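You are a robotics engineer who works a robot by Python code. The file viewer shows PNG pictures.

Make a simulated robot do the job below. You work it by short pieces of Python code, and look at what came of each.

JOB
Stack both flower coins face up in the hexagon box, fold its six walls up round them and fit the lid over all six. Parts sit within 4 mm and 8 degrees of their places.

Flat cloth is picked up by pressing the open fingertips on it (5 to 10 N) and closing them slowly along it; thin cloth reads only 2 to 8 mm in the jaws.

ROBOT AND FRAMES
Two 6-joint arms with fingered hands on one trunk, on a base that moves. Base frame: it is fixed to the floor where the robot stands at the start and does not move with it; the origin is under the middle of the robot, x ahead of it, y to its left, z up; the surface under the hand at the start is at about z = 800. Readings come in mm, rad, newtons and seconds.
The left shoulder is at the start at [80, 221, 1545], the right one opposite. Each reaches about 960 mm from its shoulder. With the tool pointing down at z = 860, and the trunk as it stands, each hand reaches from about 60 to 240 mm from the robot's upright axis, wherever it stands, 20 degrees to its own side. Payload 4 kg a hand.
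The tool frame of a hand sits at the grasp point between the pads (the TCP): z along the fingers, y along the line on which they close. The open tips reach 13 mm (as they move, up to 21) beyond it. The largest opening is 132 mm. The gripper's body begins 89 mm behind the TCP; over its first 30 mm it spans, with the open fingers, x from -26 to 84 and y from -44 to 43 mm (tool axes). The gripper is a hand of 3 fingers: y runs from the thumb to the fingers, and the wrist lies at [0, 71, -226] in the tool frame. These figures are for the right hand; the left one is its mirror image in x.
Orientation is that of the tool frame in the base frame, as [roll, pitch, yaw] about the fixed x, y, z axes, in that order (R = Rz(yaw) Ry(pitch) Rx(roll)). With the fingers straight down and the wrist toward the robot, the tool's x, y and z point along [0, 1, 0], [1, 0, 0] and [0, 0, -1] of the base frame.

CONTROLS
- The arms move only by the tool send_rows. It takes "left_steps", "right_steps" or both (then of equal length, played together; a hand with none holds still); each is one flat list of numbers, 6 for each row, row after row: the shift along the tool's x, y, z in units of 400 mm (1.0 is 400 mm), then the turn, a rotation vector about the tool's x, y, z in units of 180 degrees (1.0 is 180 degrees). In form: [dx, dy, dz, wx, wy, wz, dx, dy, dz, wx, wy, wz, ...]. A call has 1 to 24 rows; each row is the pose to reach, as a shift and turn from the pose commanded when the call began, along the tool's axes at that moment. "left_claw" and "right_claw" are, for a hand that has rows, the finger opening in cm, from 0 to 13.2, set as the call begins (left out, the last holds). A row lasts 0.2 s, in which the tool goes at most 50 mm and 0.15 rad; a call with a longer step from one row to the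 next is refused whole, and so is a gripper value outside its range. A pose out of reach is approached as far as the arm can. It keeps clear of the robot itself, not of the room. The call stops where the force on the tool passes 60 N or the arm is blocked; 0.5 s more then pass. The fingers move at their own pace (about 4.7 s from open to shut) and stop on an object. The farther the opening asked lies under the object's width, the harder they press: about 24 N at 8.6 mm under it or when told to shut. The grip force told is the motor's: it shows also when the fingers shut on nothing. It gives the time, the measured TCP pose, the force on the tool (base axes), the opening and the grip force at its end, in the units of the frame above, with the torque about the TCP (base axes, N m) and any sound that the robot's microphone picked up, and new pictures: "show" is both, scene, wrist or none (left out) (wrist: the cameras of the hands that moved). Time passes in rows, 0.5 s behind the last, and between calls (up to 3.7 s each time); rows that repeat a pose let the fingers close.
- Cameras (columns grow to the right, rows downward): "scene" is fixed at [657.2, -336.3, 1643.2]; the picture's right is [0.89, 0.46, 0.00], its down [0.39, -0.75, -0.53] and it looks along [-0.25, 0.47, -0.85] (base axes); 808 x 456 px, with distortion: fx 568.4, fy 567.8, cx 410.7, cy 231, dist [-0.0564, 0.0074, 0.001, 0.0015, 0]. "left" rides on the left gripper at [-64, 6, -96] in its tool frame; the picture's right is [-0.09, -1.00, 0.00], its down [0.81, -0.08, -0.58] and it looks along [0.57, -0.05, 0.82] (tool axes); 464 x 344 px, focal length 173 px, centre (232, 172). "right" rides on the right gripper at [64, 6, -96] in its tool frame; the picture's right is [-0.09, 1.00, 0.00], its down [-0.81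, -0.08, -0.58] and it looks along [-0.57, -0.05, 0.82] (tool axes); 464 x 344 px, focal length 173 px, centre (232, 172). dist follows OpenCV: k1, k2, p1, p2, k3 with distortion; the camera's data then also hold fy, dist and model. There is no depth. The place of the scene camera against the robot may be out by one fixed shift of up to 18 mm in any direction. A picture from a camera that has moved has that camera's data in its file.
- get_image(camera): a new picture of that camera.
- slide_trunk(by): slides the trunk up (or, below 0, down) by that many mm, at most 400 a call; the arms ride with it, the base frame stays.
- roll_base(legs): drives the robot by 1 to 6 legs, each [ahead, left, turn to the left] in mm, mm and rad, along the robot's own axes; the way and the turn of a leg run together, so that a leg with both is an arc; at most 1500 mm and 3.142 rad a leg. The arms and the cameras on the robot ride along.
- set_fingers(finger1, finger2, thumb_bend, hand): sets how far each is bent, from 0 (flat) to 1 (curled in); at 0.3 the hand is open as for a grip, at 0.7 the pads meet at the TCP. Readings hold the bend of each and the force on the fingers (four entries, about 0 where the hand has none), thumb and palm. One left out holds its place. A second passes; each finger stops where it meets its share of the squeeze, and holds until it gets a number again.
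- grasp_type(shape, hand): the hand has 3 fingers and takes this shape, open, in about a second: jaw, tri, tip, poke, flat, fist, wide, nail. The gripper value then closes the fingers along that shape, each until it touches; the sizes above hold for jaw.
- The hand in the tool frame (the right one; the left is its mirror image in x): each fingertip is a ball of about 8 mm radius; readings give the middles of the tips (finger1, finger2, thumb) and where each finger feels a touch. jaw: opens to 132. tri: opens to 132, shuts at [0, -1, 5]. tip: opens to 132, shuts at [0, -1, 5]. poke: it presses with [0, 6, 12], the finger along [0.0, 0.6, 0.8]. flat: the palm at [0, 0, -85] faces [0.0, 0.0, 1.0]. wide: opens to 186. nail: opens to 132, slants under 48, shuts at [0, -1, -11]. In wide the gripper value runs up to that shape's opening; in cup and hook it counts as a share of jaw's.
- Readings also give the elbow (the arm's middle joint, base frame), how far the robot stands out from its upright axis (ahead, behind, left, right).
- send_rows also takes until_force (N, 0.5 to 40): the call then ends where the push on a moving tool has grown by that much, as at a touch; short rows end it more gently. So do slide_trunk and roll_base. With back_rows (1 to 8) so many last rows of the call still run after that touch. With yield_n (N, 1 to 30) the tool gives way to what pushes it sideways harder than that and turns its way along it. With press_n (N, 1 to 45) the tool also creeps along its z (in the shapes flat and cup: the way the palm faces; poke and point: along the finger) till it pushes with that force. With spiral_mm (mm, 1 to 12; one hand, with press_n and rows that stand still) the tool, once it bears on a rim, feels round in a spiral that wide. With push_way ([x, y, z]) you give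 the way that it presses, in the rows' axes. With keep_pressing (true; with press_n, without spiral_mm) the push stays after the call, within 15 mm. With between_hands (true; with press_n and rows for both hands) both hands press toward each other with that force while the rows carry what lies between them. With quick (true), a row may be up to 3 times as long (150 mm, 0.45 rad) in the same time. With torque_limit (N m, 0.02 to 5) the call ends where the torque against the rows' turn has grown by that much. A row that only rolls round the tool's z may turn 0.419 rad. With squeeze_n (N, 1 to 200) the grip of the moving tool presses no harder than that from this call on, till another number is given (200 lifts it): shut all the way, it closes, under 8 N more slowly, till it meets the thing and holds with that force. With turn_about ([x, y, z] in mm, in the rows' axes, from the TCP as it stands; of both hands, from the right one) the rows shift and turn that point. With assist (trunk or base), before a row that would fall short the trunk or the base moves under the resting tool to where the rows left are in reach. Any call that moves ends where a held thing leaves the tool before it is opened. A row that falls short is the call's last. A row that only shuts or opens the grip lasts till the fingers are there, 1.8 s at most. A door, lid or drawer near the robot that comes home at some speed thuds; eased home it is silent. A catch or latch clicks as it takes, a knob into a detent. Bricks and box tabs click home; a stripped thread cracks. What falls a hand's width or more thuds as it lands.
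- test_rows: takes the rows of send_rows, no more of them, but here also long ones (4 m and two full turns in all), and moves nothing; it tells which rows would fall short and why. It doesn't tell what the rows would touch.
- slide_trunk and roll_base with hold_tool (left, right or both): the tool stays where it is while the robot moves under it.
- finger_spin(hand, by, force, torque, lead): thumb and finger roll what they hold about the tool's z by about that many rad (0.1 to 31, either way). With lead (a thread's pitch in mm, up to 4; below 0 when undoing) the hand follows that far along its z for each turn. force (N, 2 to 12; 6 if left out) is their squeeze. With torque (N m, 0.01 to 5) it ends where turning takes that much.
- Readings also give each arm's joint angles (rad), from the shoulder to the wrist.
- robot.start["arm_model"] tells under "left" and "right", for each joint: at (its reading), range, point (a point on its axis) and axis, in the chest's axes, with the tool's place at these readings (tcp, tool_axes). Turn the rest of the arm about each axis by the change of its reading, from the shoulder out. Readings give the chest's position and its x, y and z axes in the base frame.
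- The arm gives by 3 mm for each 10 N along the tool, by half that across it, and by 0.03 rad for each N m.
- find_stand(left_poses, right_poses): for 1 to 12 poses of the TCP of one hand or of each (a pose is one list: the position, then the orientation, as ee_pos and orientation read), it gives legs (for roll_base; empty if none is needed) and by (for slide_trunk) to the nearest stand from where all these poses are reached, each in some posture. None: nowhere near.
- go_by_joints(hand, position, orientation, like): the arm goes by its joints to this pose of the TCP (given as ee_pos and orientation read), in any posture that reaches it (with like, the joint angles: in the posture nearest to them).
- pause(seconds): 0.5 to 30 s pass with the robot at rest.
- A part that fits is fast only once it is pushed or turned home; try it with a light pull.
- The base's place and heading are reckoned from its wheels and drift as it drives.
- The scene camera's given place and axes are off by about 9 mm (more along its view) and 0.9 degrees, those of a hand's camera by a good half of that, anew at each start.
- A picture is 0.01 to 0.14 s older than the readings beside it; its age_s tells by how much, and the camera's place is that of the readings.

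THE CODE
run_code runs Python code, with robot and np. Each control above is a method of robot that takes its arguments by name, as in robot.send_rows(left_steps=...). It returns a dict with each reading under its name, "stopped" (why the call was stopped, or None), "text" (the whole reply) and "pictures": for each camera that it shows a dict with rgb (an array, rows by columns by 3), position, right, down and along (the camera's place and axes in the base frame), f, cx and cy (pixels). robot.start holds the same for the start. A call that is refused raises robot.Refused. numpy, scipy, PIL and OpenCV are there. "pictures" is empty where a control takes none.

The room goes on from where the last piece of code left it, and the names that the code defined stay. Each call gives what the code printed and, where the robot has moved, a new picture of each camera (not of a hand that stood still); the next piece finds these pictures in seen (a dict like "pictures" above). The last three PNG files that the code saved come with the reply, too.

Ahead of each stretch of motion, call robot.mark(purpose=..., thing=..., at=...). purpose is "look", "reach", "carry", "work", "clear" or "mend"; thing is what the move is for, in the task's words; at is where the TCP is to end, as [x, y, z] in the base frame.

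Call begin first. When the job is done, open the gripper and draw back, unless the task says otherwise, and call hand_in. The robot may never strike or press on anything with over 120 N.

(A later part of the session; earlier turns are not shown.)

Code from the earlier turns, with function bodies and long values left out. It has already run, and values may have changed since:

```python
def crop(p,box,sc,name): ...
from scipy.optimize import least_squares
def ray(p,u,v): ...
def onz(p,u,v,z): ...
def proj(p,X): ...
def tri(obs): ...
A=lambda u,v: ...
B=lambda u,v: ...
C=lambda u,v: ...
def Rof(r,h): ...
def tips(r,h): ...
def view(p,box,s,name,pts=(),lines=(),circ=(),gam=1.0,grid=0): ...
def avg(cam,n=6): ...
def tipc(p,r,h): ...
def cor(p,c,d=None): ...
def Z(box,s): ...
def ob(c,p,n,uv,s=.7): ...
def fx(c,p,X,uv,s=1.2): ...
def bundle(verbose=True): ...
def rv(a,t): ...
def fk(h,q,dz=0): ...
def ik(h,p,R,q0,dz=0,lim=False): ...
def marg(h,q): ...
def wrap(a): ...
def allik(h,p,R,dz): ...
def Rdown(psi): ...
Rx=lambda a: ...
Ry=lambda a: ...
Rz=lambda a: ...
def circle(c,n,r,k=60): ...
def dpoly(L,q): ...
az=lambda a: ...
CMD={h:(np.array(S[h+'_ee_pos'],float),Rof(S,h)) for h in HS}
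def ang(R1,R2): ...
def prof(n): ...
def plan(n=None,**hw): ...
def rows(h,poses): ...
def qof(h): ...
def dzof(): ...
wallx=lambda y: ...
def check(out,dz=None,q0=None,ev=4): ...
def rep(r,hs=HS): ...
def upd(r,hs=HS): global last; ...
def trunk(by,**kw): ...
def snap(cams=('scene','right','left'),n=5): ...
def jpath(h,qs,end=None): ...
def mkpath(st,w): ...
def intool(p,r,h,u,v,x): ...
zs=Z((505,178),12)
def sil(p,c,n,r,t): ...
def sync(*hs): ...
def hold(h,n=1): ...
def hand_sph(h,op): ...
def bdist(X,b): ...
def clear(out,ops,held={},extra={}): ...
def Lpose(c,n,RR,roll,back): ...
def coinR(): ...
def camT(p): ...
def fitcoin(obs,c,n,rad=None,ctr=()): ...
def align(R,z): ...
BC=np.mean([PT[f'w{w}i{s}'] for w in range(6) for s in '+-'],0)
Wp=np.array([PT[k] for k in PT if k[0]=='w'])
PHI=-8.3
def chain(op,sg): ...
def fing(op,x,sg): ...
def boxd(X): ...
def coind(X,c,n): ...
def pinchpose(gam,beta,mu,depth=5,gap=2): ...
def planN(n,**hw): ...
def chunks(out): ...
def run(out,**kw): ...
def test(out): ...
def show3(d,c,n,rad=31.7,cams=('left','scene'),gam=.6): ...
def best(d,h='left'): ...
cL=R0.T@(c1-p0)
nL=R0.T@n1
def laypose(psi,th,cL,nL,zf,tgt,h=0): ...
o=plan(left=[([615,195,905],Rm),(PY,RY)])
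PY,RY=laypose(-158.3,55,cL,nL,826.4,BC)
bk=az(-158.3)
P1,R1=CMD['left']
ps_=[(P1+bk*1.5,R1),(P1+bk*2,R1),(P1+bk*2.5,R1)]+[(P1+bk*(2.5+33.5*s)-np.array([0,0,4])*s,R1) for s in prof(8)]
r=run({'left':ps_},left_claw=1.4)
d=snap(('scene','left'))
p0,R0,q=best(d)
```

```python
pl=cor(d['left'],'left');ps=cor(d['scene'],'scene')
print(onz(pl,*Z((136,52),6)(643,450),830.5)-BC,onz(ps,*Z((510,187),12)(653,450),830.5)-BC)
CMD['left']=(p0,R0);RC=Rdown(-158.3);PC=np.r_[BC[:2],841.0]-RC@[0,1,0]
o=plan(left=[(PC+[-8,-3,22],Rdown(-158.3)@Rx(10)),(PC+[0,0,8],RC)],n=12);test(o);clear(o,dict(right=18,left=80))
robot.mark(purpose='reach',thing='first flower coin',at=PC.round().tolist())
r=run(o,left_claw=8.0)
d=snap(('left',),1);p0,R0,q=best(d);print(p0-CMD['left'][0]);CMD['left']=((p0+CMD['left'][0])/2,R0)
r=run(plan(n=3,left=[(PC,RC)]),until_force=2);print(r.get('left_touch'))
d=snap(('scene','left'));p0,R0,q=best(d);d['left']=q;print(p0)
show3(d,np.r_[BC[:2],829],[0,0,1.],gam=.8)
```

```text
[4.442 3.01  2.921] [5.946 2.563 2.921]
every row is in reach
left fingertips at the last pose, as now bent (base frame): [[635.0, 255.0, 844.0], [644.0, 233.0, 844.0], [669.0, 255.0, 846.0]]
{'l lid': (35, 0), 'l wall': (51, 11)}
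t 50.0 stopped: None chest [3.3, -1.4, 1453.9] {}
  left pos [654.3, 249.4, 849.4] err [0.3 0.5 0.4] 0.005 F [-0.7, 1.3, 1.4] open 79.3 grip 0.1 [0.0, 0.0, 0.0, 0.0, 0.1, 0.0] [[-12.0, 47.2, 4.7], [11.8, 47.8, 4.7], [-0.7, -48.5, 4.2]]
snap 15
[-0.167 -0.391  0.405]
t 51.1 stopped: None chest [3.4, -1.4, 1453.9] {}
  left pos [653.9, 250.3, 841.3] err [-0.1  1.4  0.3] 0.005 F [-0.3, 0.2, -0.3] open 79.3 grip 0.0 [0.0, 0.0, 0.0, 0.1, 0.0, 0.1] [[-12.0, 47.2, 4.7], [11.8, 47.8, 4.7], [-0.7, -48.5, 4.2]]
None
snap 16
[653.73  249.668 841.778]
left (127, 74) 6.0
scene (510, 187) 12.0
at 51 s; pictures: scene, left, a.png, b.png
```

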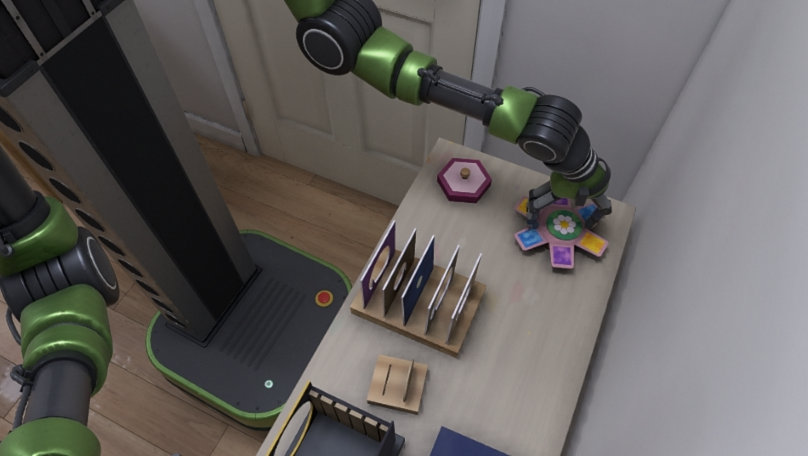

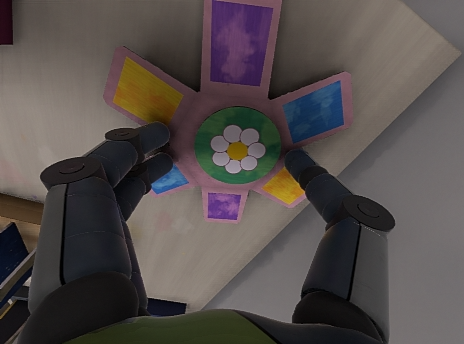

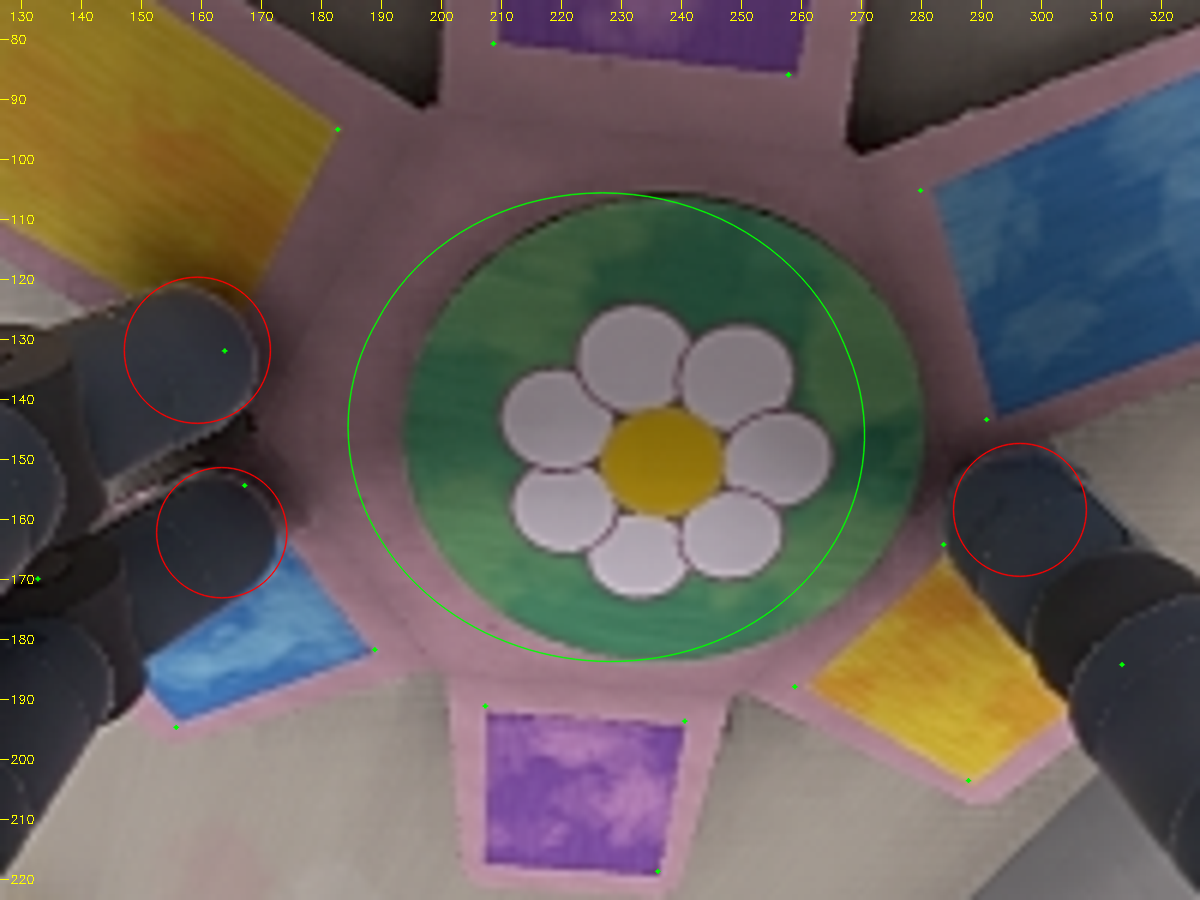

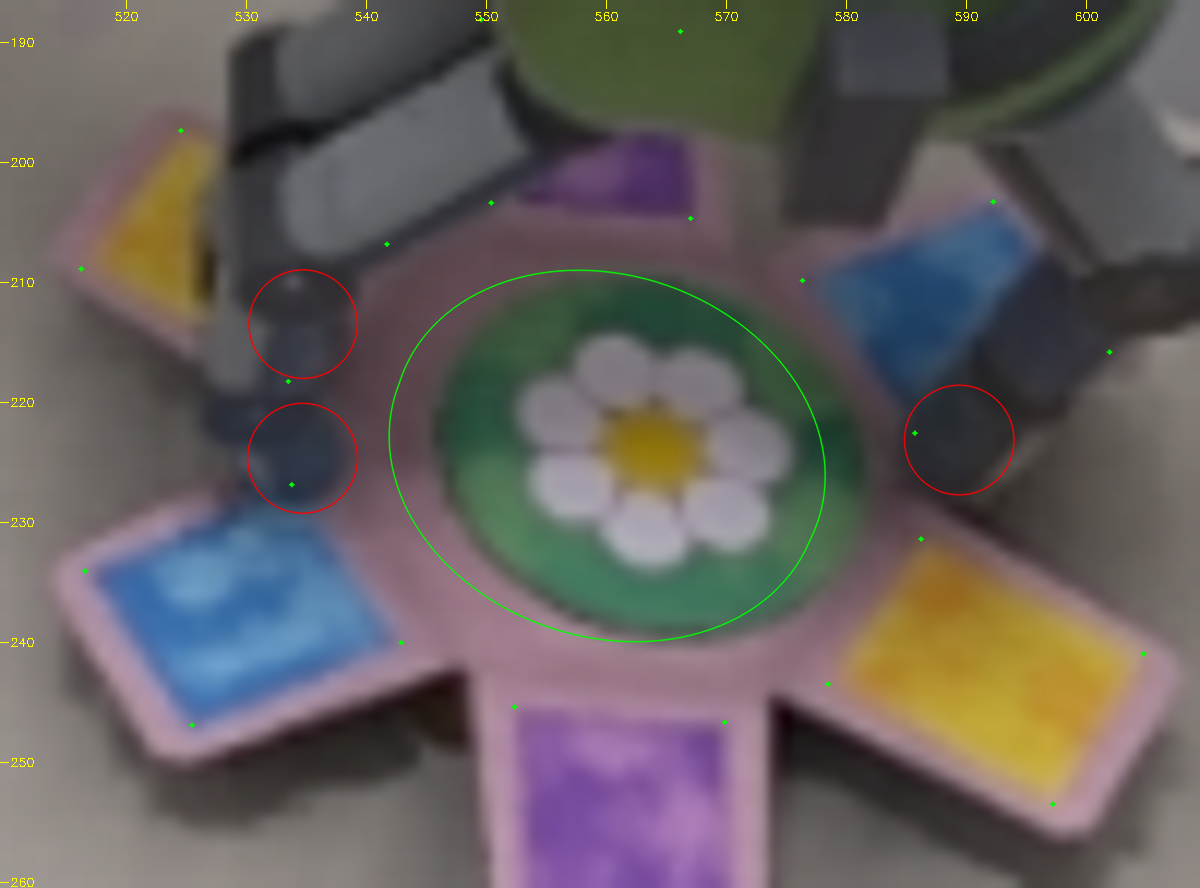

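```python
robot.mark(purpose='work',thing='first flower coin',at=PC.round().tolist())
r=run({'left':[(PC-[0,0,1.0],RC)]*8},left_claw=5.6,squeeze_n=2);print(r.get('left_touch'))
d=snap(('scene','left'));p0,R0,q=best(d);d['left']=q;print(p0)
show3(d,np.r_[BC[:2],829],[0,0,1.],gam=.8)
```

```text
t 53.2 stopped: None chest [2.9, -1.5, 1453.9] {}
  left pos [654.0, 249.4, 841.8] err [0.  0.5 1.8] 0.005 F [0.1, -0.5, 2.5] open 56.1 grip 1.1 [0.8, 0.8, 0.0, 0.0, 1.1, 0.0] [[-12.0, 37.6, 4.3], [11.6, 36.8, 4.7], [-0.3, -36.3, 3.9]]
[[-9.8, 38.4, 15.6], [7.9, 37.9, 15.2], [0.6, -39.0, 13.8]]
snap 17
[654.392 248.964 841.184]
left (127, 74) 6.0
scene (510, 187) 12.0
at 53 s; pictures: scene, left, a.png, b.png
```

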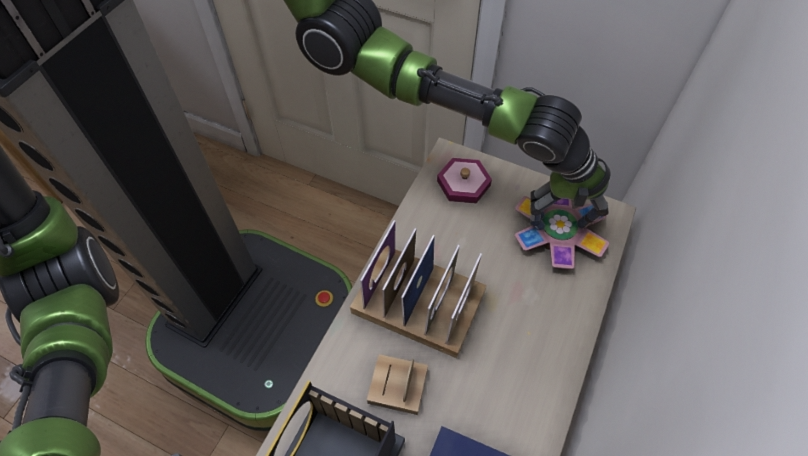

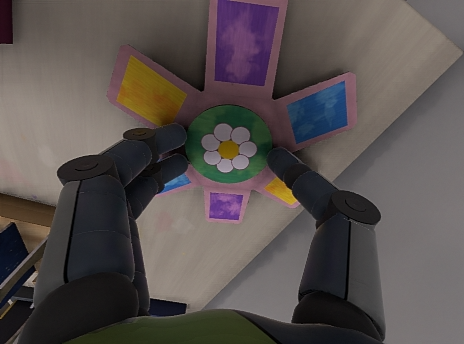

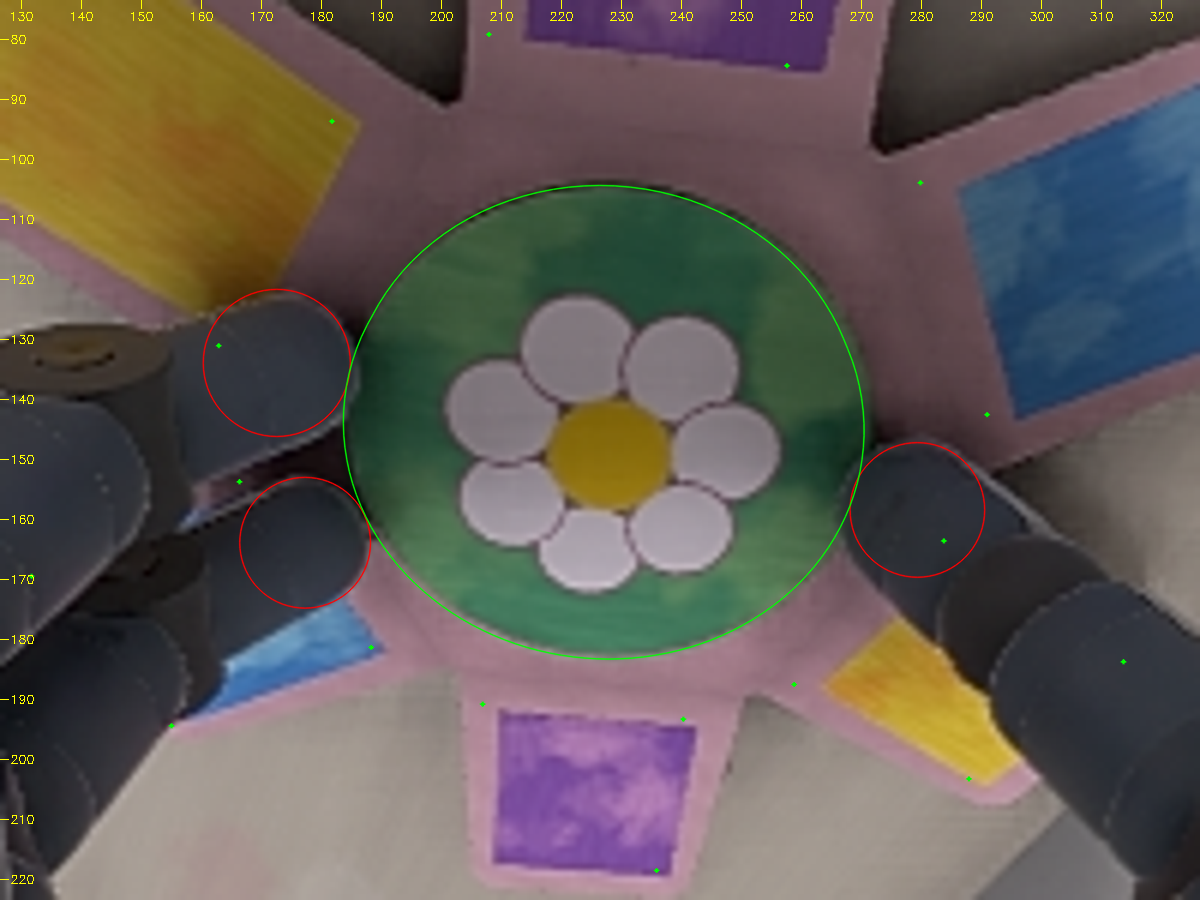

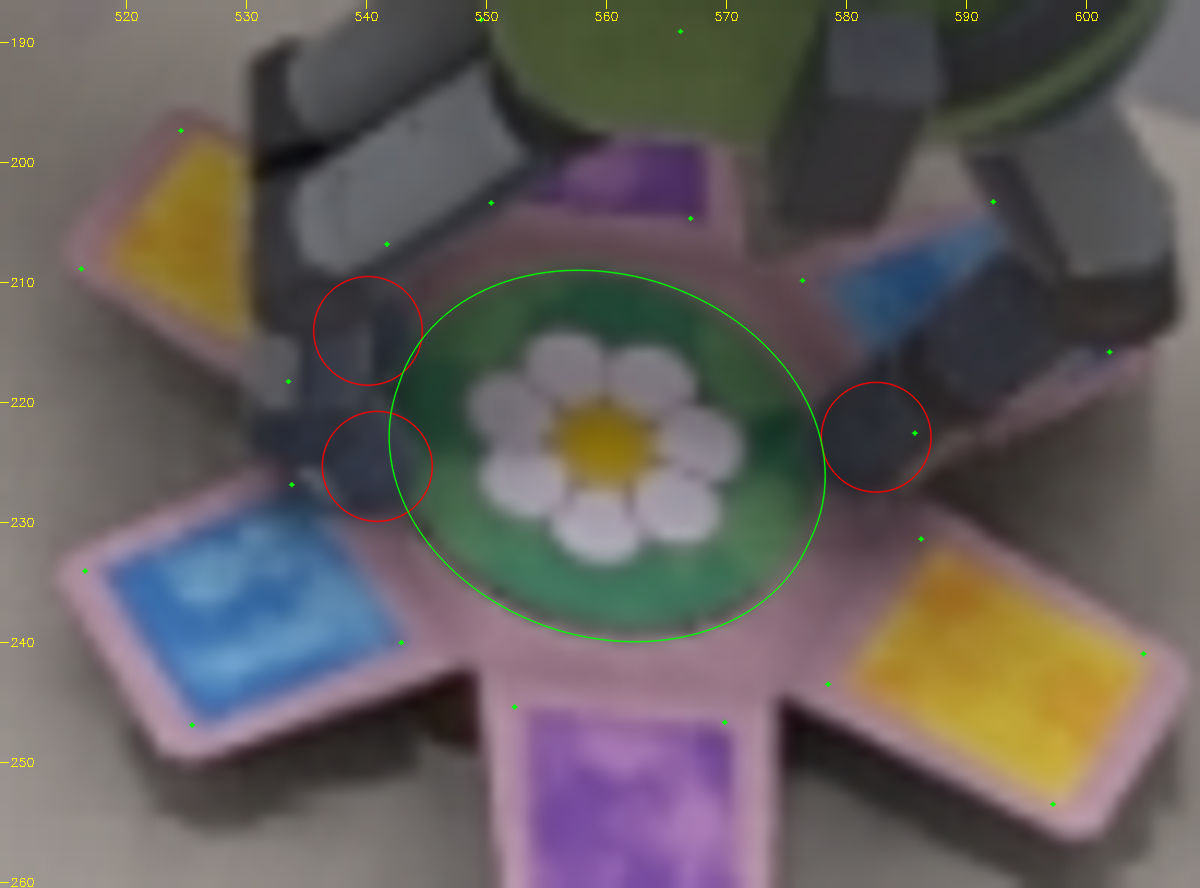

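```python
def boxpt(x,w,k):
    u=44.3 if k[0]=='i' else 80.;v=15.2*(1 if k[1]=='+' else -1);a_=x[3]+60*w;return np.r_[x[:2],x[2]]+u*az(a_)+v*az(a_+90)
def fitbox(obs,z=None):
    def res(x):return np.r_[np.concatenate([proj(p,boxpt(x,w,k))[0]-uv for p,w,k,uv in obs]),(x[2]-(z or 827))*(10 if z else .01)]
    s=least_squares(res,[BC[0],BC[1],827,PHI]);print('rms',s.fun.std().round(2));return s.x
pl=cor(d['left'],'left');z1=Z((127,74),6)
bx=fitbox([(pl,w,k,z1(*q)) for w,k,q in[(2,'i+',(523,40)),(2,'i-',(827,72)),(1,'i+',(956,189)),(1,'i-',(1014,420)),(3,'i-',(361,124)),(5,'i-',(500,709)),(5,'i+',(697,728)),(5,'o-',(491,864)),(5,'o+',(670,877)),(0,'i-',(823,686)),(0,'o-',(986,787)),(4,'i+',(385,653))]])
cc=onz(pl,*z1(609,454),bx[2]+2.8);print(bx,cc-bx[:3])
```

```text
rms 0.48
[655.73  250.276 829.347  -9.018] [-2.845  0.095  2.8  ]
at 53 s; pictures: none, as the robot has not moved
```

```python
P1=PC+[0,0,.3];sh=az(10)*4.8
r=run({'left':[(P1,RC),(P1+sh*.2,RC),(P1+sh*.6,RC),(P1+sh,RC),(P1+sh+[0,0,1],RC),(P1+sh+[0,0,8],RC),(P1+sh+[-2,0,20],RC)]})
d=snap(('scene','left'));p0,R0,q=best(d);d['left']=q;print(p0)
def setbox(bx):
    global Wp,BC,PHI
    BC=np.array([bx[0],bx[1],827.]);PHI=bx[3];Wp=np.array([boxpt(bx,w,k) for w in range(6) for k in('i-','i+','o-','o+')])
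setbox(bx)
show3(d,np.r_[bx[:2],bx[2]+1.5],[0,0,1.],gam=.8)
```

```text
t 54.3 stopped: stopped in row 5 (left hand): the held thing left the tool; the commanded pose is now the measured one chest [3.4, -1.4, 1453.9] {}
  left pos [657.4, 250.4, 841.9] err [  0.7   0.6 -19.4] 0.005 F [-0.5, -0.4, -0.1] open 56.1 grip 0.1 [0.0, 0.0, 0.0, 0.0, 0.0, 0.0] [[-12.4, 36.0, 5.1], [12.0, 36.0, 5.3], [0.0, -37.2, 4.5]]
  resync left
snap 18
[658.315 249.852 841.883]
left (126, 73) 6.0
scene (512, 186) 12.0
at 54 s; pictures: scene, left, a.png, b.png
```

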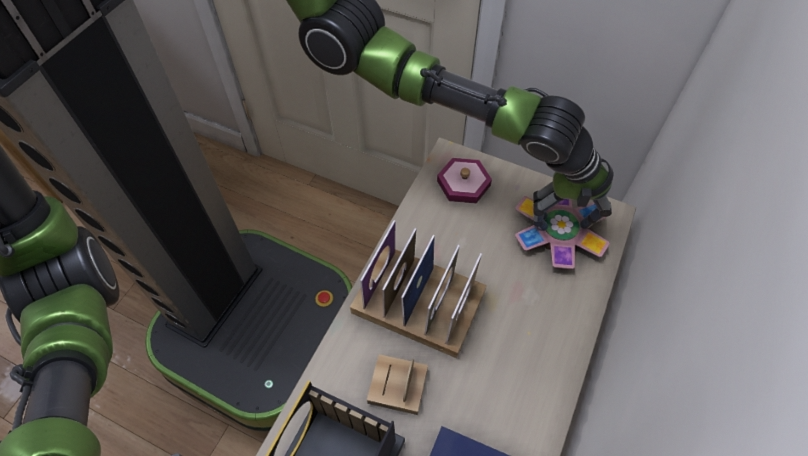

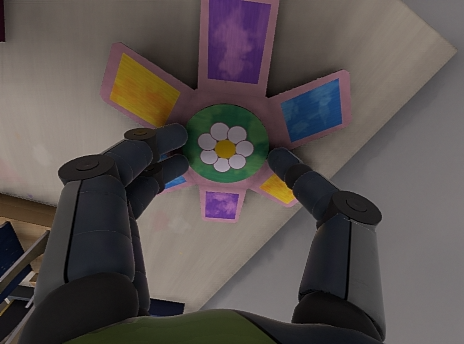

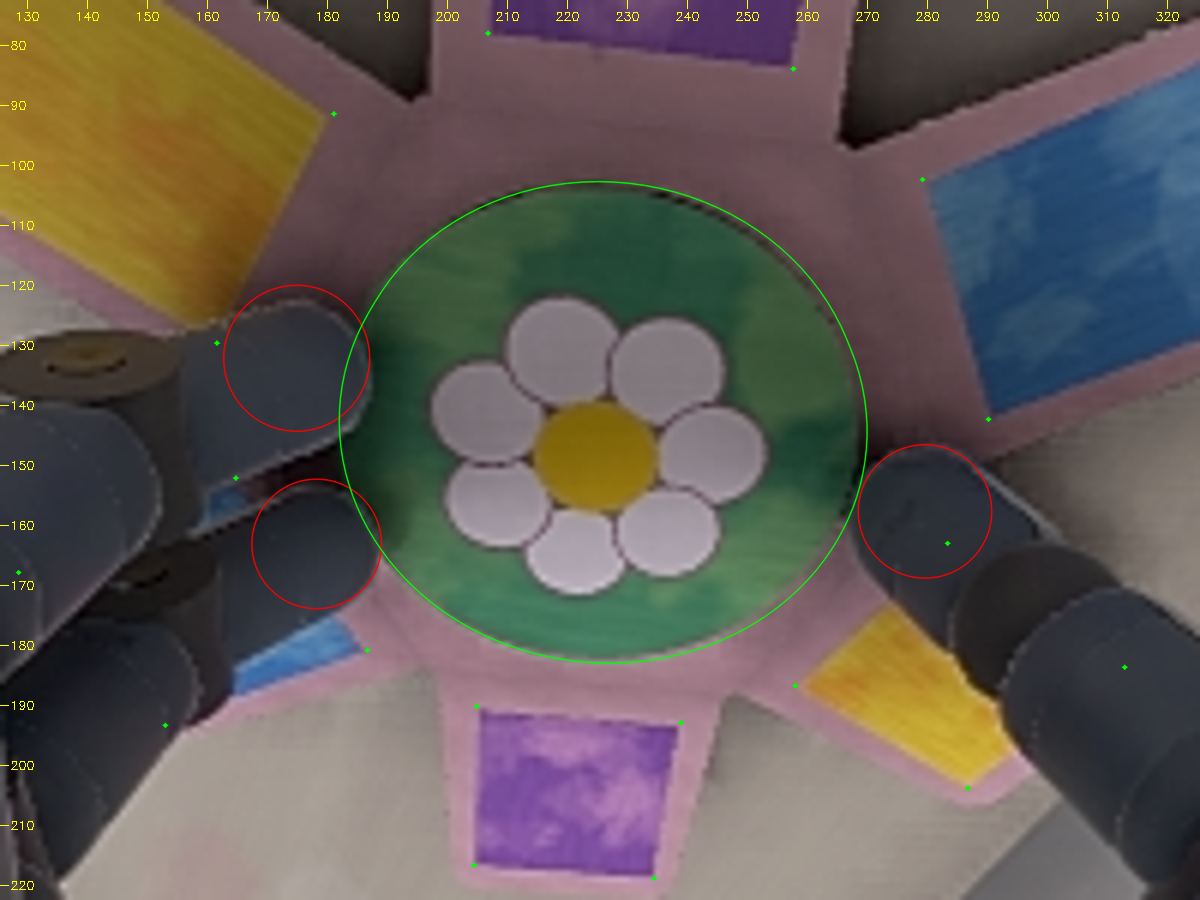

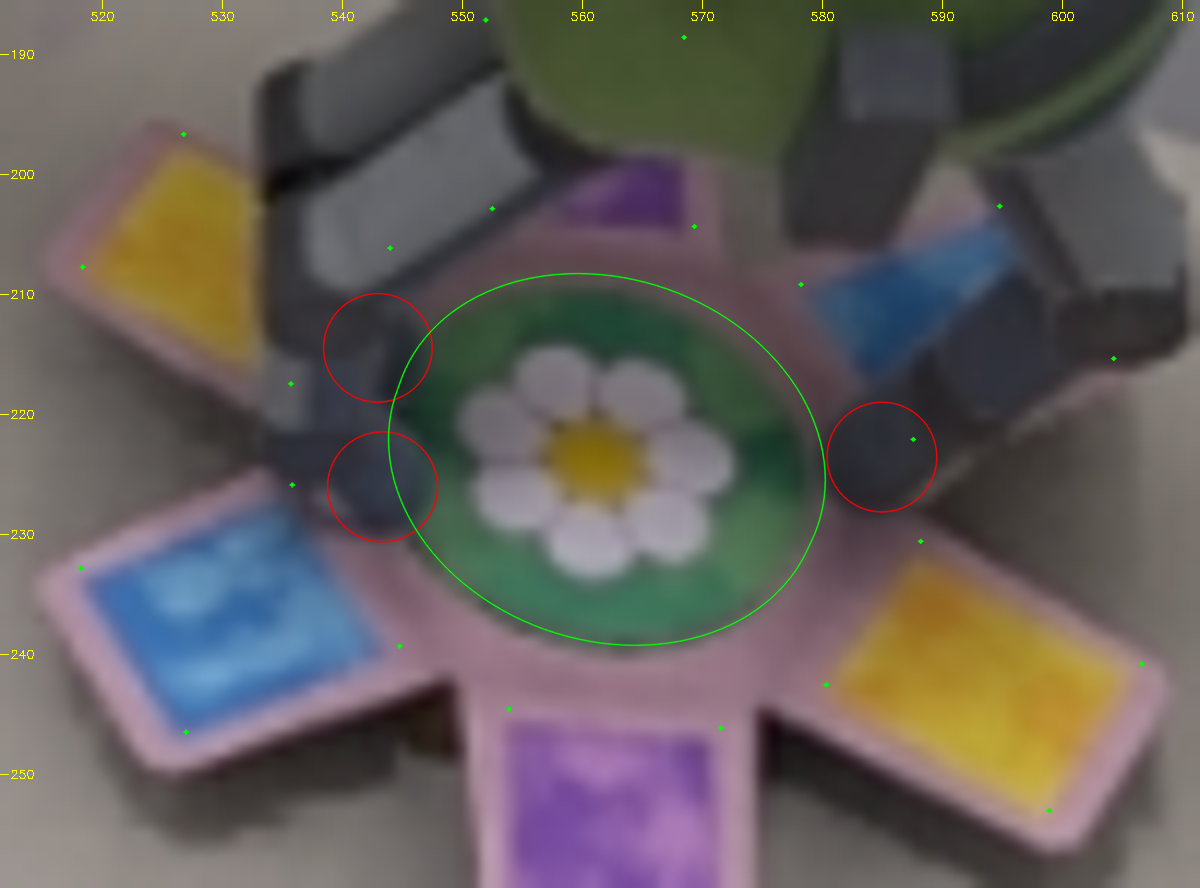

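```python
CMD['left']=(p0,R0);cB=np.array([544.0,-126.0,843.3]);RGB=Rdown(-165.6)@Rx(-3)
o=plan(left=[(p0+[-1,-2,25],R0),([640,170,950],Rdown(-160)),([595,20,978],Rdown(-163)),([550,-110,955],RGB),([544,-126,905],RGB)])
check(o,ev=3);clear(o,dict(right=18,left=40));test(o)
```

```text
left 0 [658. 250. 848.] [ 0.01  0.37  1.18 -0.3  -0.92 -2.67] 
left 3 [649. 209. 926.] [-0.07  0.34  1.45 -0.3  -1.16 -2.68] 
left 6 [623. 110. 967.] [-0.27  0.34  1.58 -0.38 -1.33 -2.56] 
left 9 [588.  -2. 977.] [-0.5   0.37  1.56 -0.48 -1.43 -2.4 ] 
left 12 [ 551. -108.  956.] [-0.69  0.45  1.38 -0.52 -1.44 -2.23] 
left 15 [ 544. -126.  905.] [-0.73  0.46  1.22 -0.54 -1.32 -2.12] 
left rows 16 min margin 0.31 wall 33
{'l plates': (31, 10), 'l nook': (47, 15), 'l wall': (52, 0)}
every row is in reach
left fingertips at the last pose, as now bent (base frame): [[505.0, -123.0, 901.0], [511.0, -146.0, 901.0], [579.0, -116.0, 898.0]]
at 54 s; pictures: scene
```

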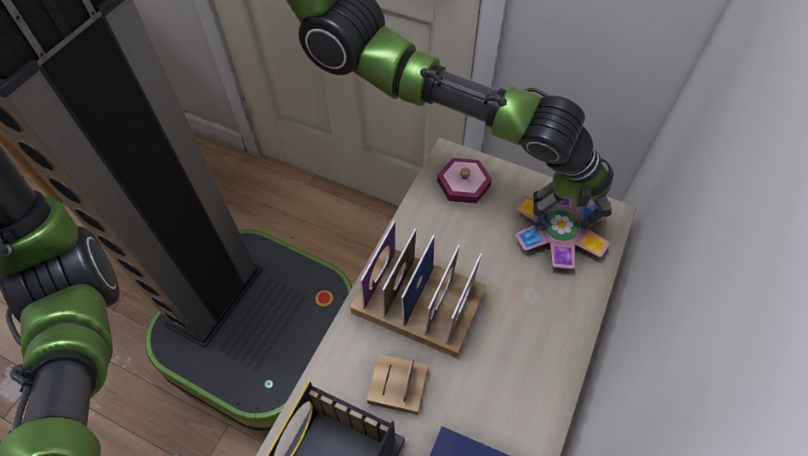

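```python
robot.mark(purpose='reach',thing='second flower coin',at=[544,-126,870])
r=run(o);d=snap(('scene','left'));p0,R0,q=best(d);d['left']=q;print(p0)
show3(d,cB,az(14.4),cams=('left',))
ps=cor(d['scene'],'scene');view(ps,(505,178,615,276),12,'b.png',grid=10)
```

```text
t 58.1 stopped: None chest [4.2, -1.8, 1453.7] {}
  left pos [544.1, -125.1, 903.2] err [ 0.1  0.9 -1.8] 0.005 F [-0.4, 0.6, -0.2] open 56.1 grip 0.0 [0.0, 0.0, 0.0, 0.1, 0.1, 0.1] [[-12.4, 36.0, 5.1], [12.0, 36.0, 5.3], [0.0, -37.2, 4.5]]
snap 19
[ 543.746 -125.193  903.732]
left (132, 51) 6.0
at 58 s; pictures: scene, left, a.png, b.png
```

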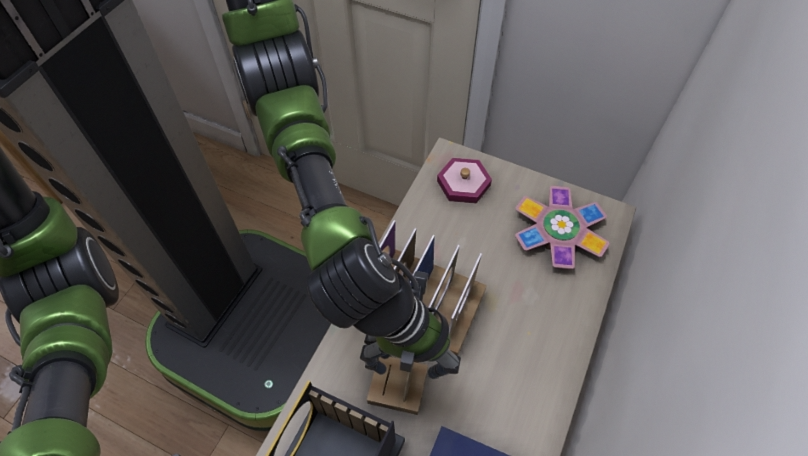

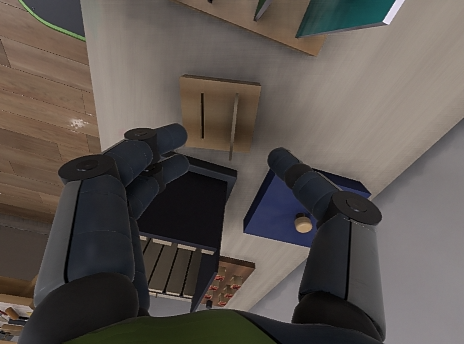

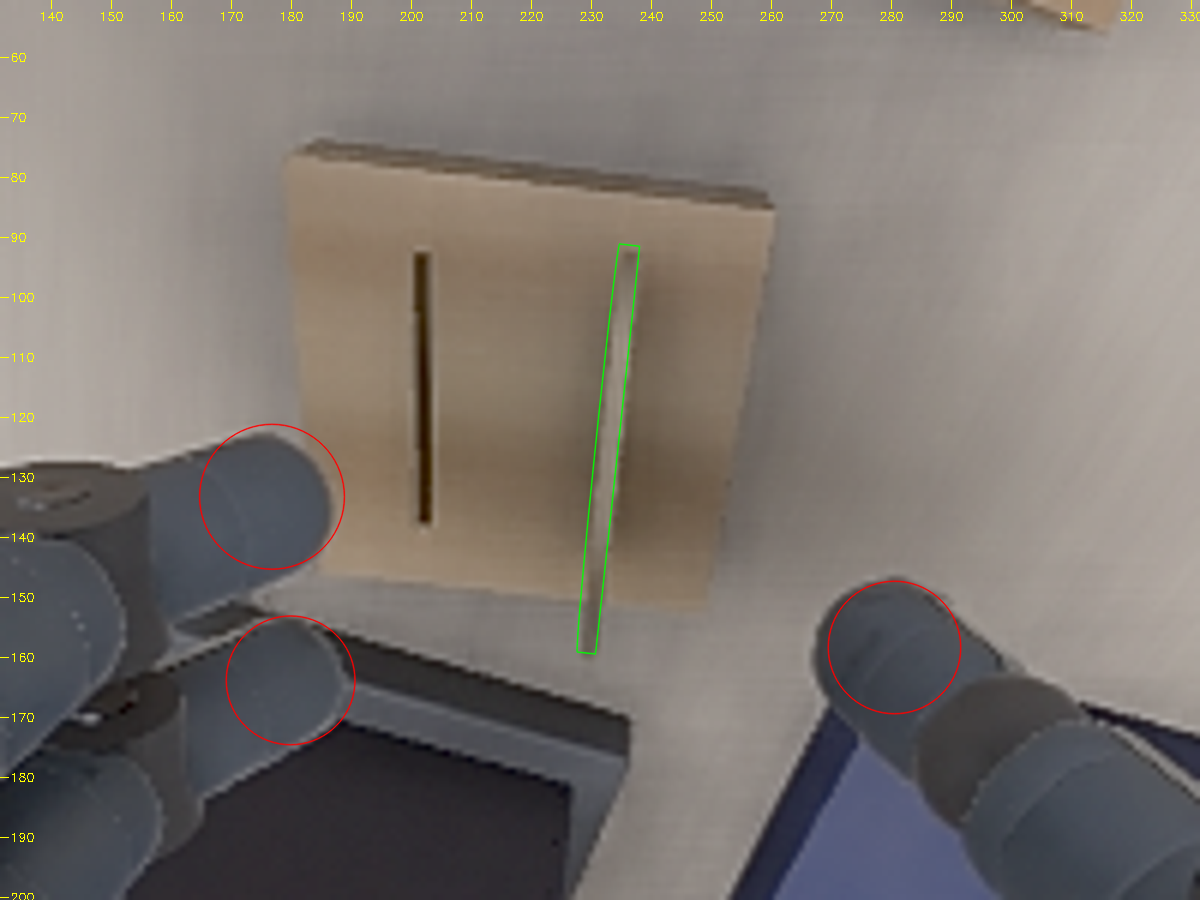

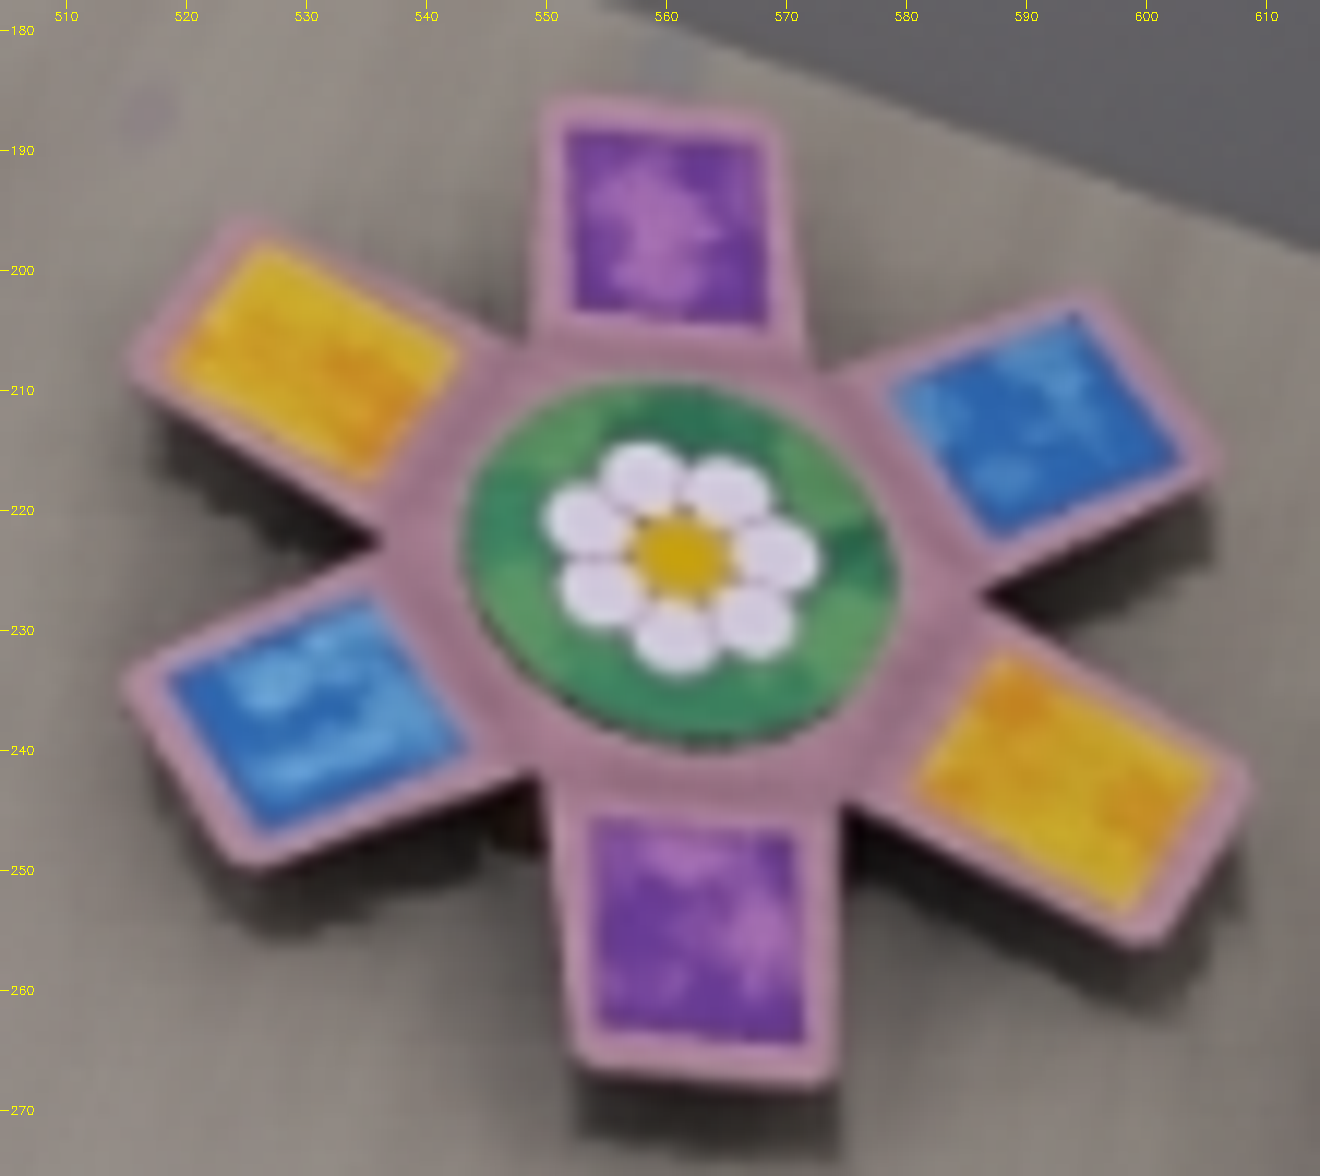

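```python
WS2={0:[(905,792),(998,648),(1128,915),(1222,765)],1:[(997,543),(880,390),(1190,462),(1075,310)],2:[(770,328),(573,313),(764,141),(562,128)],3:[(466,350),(367,490),(262,238),(163,378)],4:[(372,592),(475,750),(163,678),(268,833)],5:[(590,815),(800,830),(596,1032),(808,1047)]}
bx=fitbox([(ps,w,k,zs(*WS2[w][i])) for w in WS2 for i,k in enumerate(('i-','i+','o-','o+'))],827.5);setbox(bx)
C1=onz(ps,*zs(682,556),830.3);print(bx,C1-bx[:3])
CMD['left']=(p0,R0);GB=np.array([544.2,-126.2,870.5])
r=run(plan(n=7,left=[(GB,RGB)]),left_claw=1.8,until_force=4)
if not r['stopped']:
    r=run(hold('left',5),left_claw=0,squeeze_n=8);print(r.get('left_touch'))
    if min(r['left_finger forces'][:2])>.5:
        dg=snap(('left',),2);pg,Rg,_=best(dg);print('coin in hand',Rg.T@(cB-pg))
        robot.mark(purpose='carry',thing='second flower coin',at=(GB+[0,0,30]).tolist())
        r=run(plan(n=5,left=[(GB+[0,0,30],RGB)]),until_force=8)
d=snap(('scene','left'));p0,R0,q=best(d);d['left']=q;print(p0)
show3(d,p0+R0@[0,1,27],R0[:,1],cams=('left',))
```

```text
rms 0.19
[655.502 249.746 827.5    -8.859] [-0.701 -0.229  2.8  ]
t 60.0 stopped: None chest [4.3, -1.8, 1453.7] {}
  left pos [544.2, -127.2, 871.8] err [ 0.  -1.   1.3] 0.009 F [-0.1, -0.3, 0.5] open 18.6 grip 0.1 [0.0, 0.0, 0.0, 0.0, 0.0, 0.0] [[-11.8, 16.0, 5.2], [11.5, 16.0, 5.4], [-0.4, -18.0, 2.9]]
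t 62.1 stopped: None chest [4.1, -1.8, 1453.7] {}
  left pos [544.6, -127.3, 870.5] err [ 0.4 -1.1  0. ] 0.009 F [0.4, 0.0, 0.4] open 0.5 grip 8.2 [4.1, 2.7, 0.0, 0.1, 6.6, 0.1] [[-11.5, 6.0, 5.6], [12.6, 7.3, 5.2], [0.2, -8.7, 2.7]]
[[-10.7, -0.1, 5.2], [12.3, 1.4, 3.8], [-0.1, -1.5, 4.1]]
snap 20
coin in hand [-1.601 -1.631 27.812]
t 63.9 stopped: None chest [4.3, -1.9, 1453.7] {}
  left pos [545.3, -126.6, 901.2] err [ 1.1 -0.4  0.7] 0.009 F [0.2, 0.4, 0.5] open 0.4 grip 7.9 [3.7, 3.2, 0.0, 0.0, 6.7, 0.0] [[-11.5, 6.0, 5.6], [12.6, 7.3, 5.2], [0.2, -8.7, 2.7]]
snap 21
[ 545.055 -127.322  900.929]
left (128, 65) 6.0
at 64 s; pictures: scene, left, a.png
```

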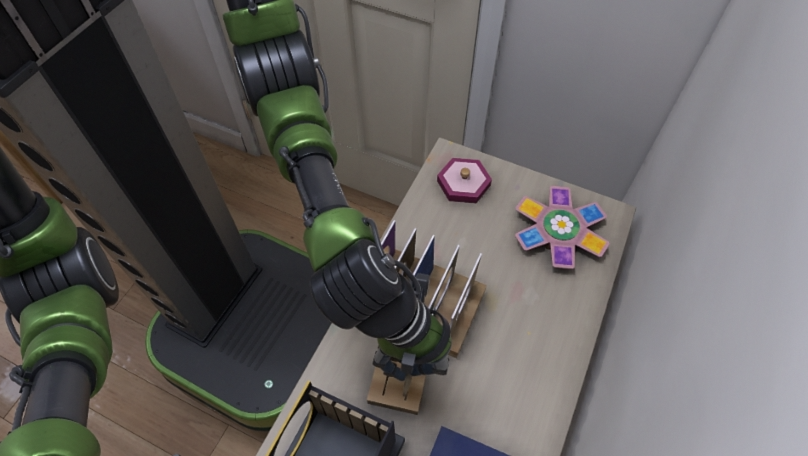

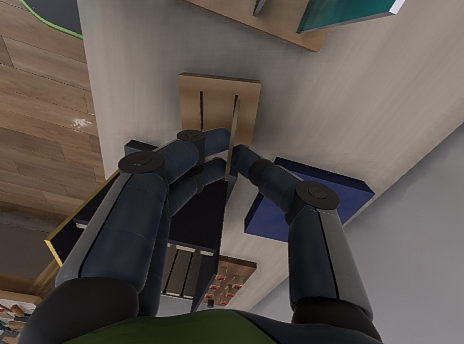

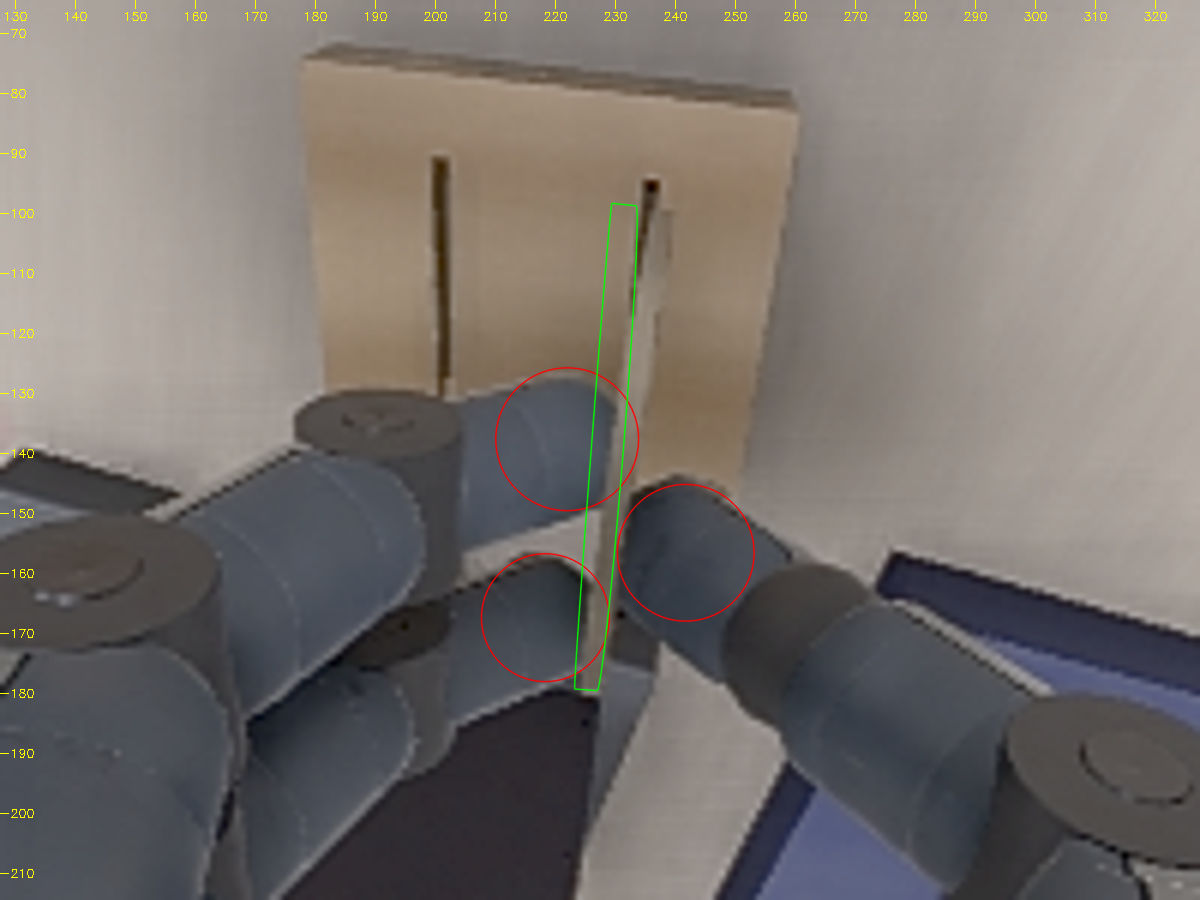

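```python
cL=np.array([-1,-1.8,27.8]);nL=np.array([-.05,1,.06]);nL/=np.linalg.norm(nL)
def laypose2(psi,th,cL,nL,zf,tgt,ins,h=0):
    y=nL/np.linalg.norm(nL);z=cL-[0,0,4];z=z-y*(y@z);z/=np.linalg.norm(z);F=np.stack([np.cross(y,z),y,z],1)
    R=Rdown(psi)@Rx(th-90)@F.T;E=np.r_[tgt[:2],zf+h]+az(psi)*(31.7-ins)
    return E-R@(cL+31.7*z-1.5*y),R
PY,RY=laypose2(-99,55,cL,nL,831,BC,3,14);print(PY)
heldL=np.c_[circle(cL,nL,31.7,16),np.full(17,2)];CMD['left']=(p0,R0)
o=plan(left=[([560,-122,975],R0),([615,-30,1020],Rdown(-150)@Rx(-8)),([648,150,975],Rdown(-115)@Rx(-25)),(PY,RY)])
check(o,ev=3);clear(o,dict(right=18,left=0),{'left':heldL});test(o)
print([round((boxd(p+heldL[:,:3]@R.T)).min()) for p,R in o['left']])
```

```text
[655.975 253.898 894.709]
left 0 [ 546. -127.  908.] [-0.72  0.46  1.22 -0.53 -1.32 -2.13] 
left 3 [ 565. -118.  983.] [-0.69  0.52  1.35 -0.51 -1.49 -2.23] 
left 6 [ 617.  -24. 1020.] [-0.48  0.58  1.37 -0.46 -1.63 -2.22] 
left 9 [ 637.   66. 1005.] [-0.27  0.58  1.33 -0.35 -1.7  -2.1 ] 
left 12 [649. 156. 973.] [-0.06  0.59  1.21 -0.23 -1.71 -1.97] 
left 15 [655. 236. 913.] [ 0.15  0.62  0.96 -0.06 -1.55 -1.88] 
left 17 [656. 254. 895.] [ 0.2   0.64  0.86 -0.02 -1.49 -1.86] 
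left rows 18 min margin 0.29 wall 43
{'l plates': (27, 4), 'l rack': (53, 0), 'l nook': (47, 0), 'l wall': (37, 15)}
every row is in reach
left fingertips at the last pose, as now bent (base frame): [[642.0, 248.0, 896.0], [666.0, 245.0, 897.0], [655.0, 260.0, 888.0]]
[48, 69, 99, 123, 143, 156, 160, 158, 153, 146, 137, 117, 97, 78, 56, 35, 23, 19]
at 64 s; pictures: scene
```

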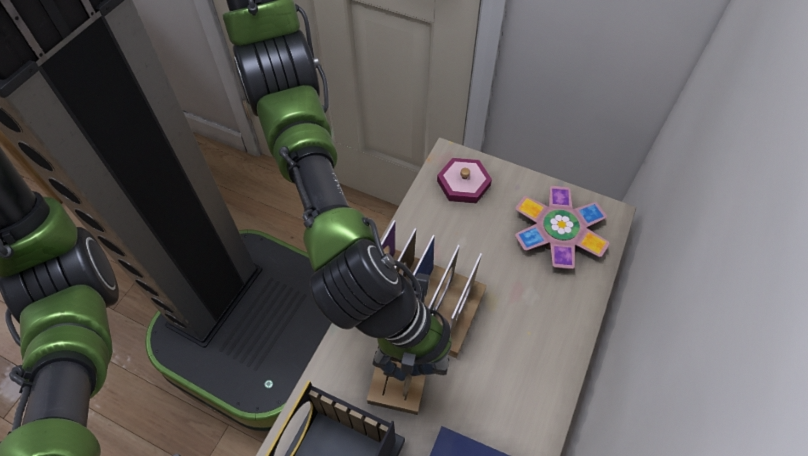

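```python
robot.mark(purpose='carry',thing='second flower coin',at=(PY-[0,0,14]).round().tolist())
r=run(o);d=snap(('scene','left'));p0,R0,q=best(d);d['left']=q;print(p0)
show3(d,p0+R0@cL,R0@nL,gam=.8)
```

```text
t 68.3 stopped: None chest [5.0, 0.1, 1453.6] {}
  left pos [655.1, 252.1, 896.0] err [-0.9 -1.8  1.3] 0.009 F [0.6, -0.3, 0.3] open 0.5 grip 8.0 [3.4, 3.2, 0.0, 0.0, 6.7, 0.0] [[-11.5, 6.0, 5.6], [12.6, 7.3, 5.2], [0.2, -8.7, 2.7]]
snap 22
[655.567 252.842 896.127]
left (131, 64) 6.0
scene (513, 178) 12.0
at 68 s; pictures: scene, left, a.png, b.png
```

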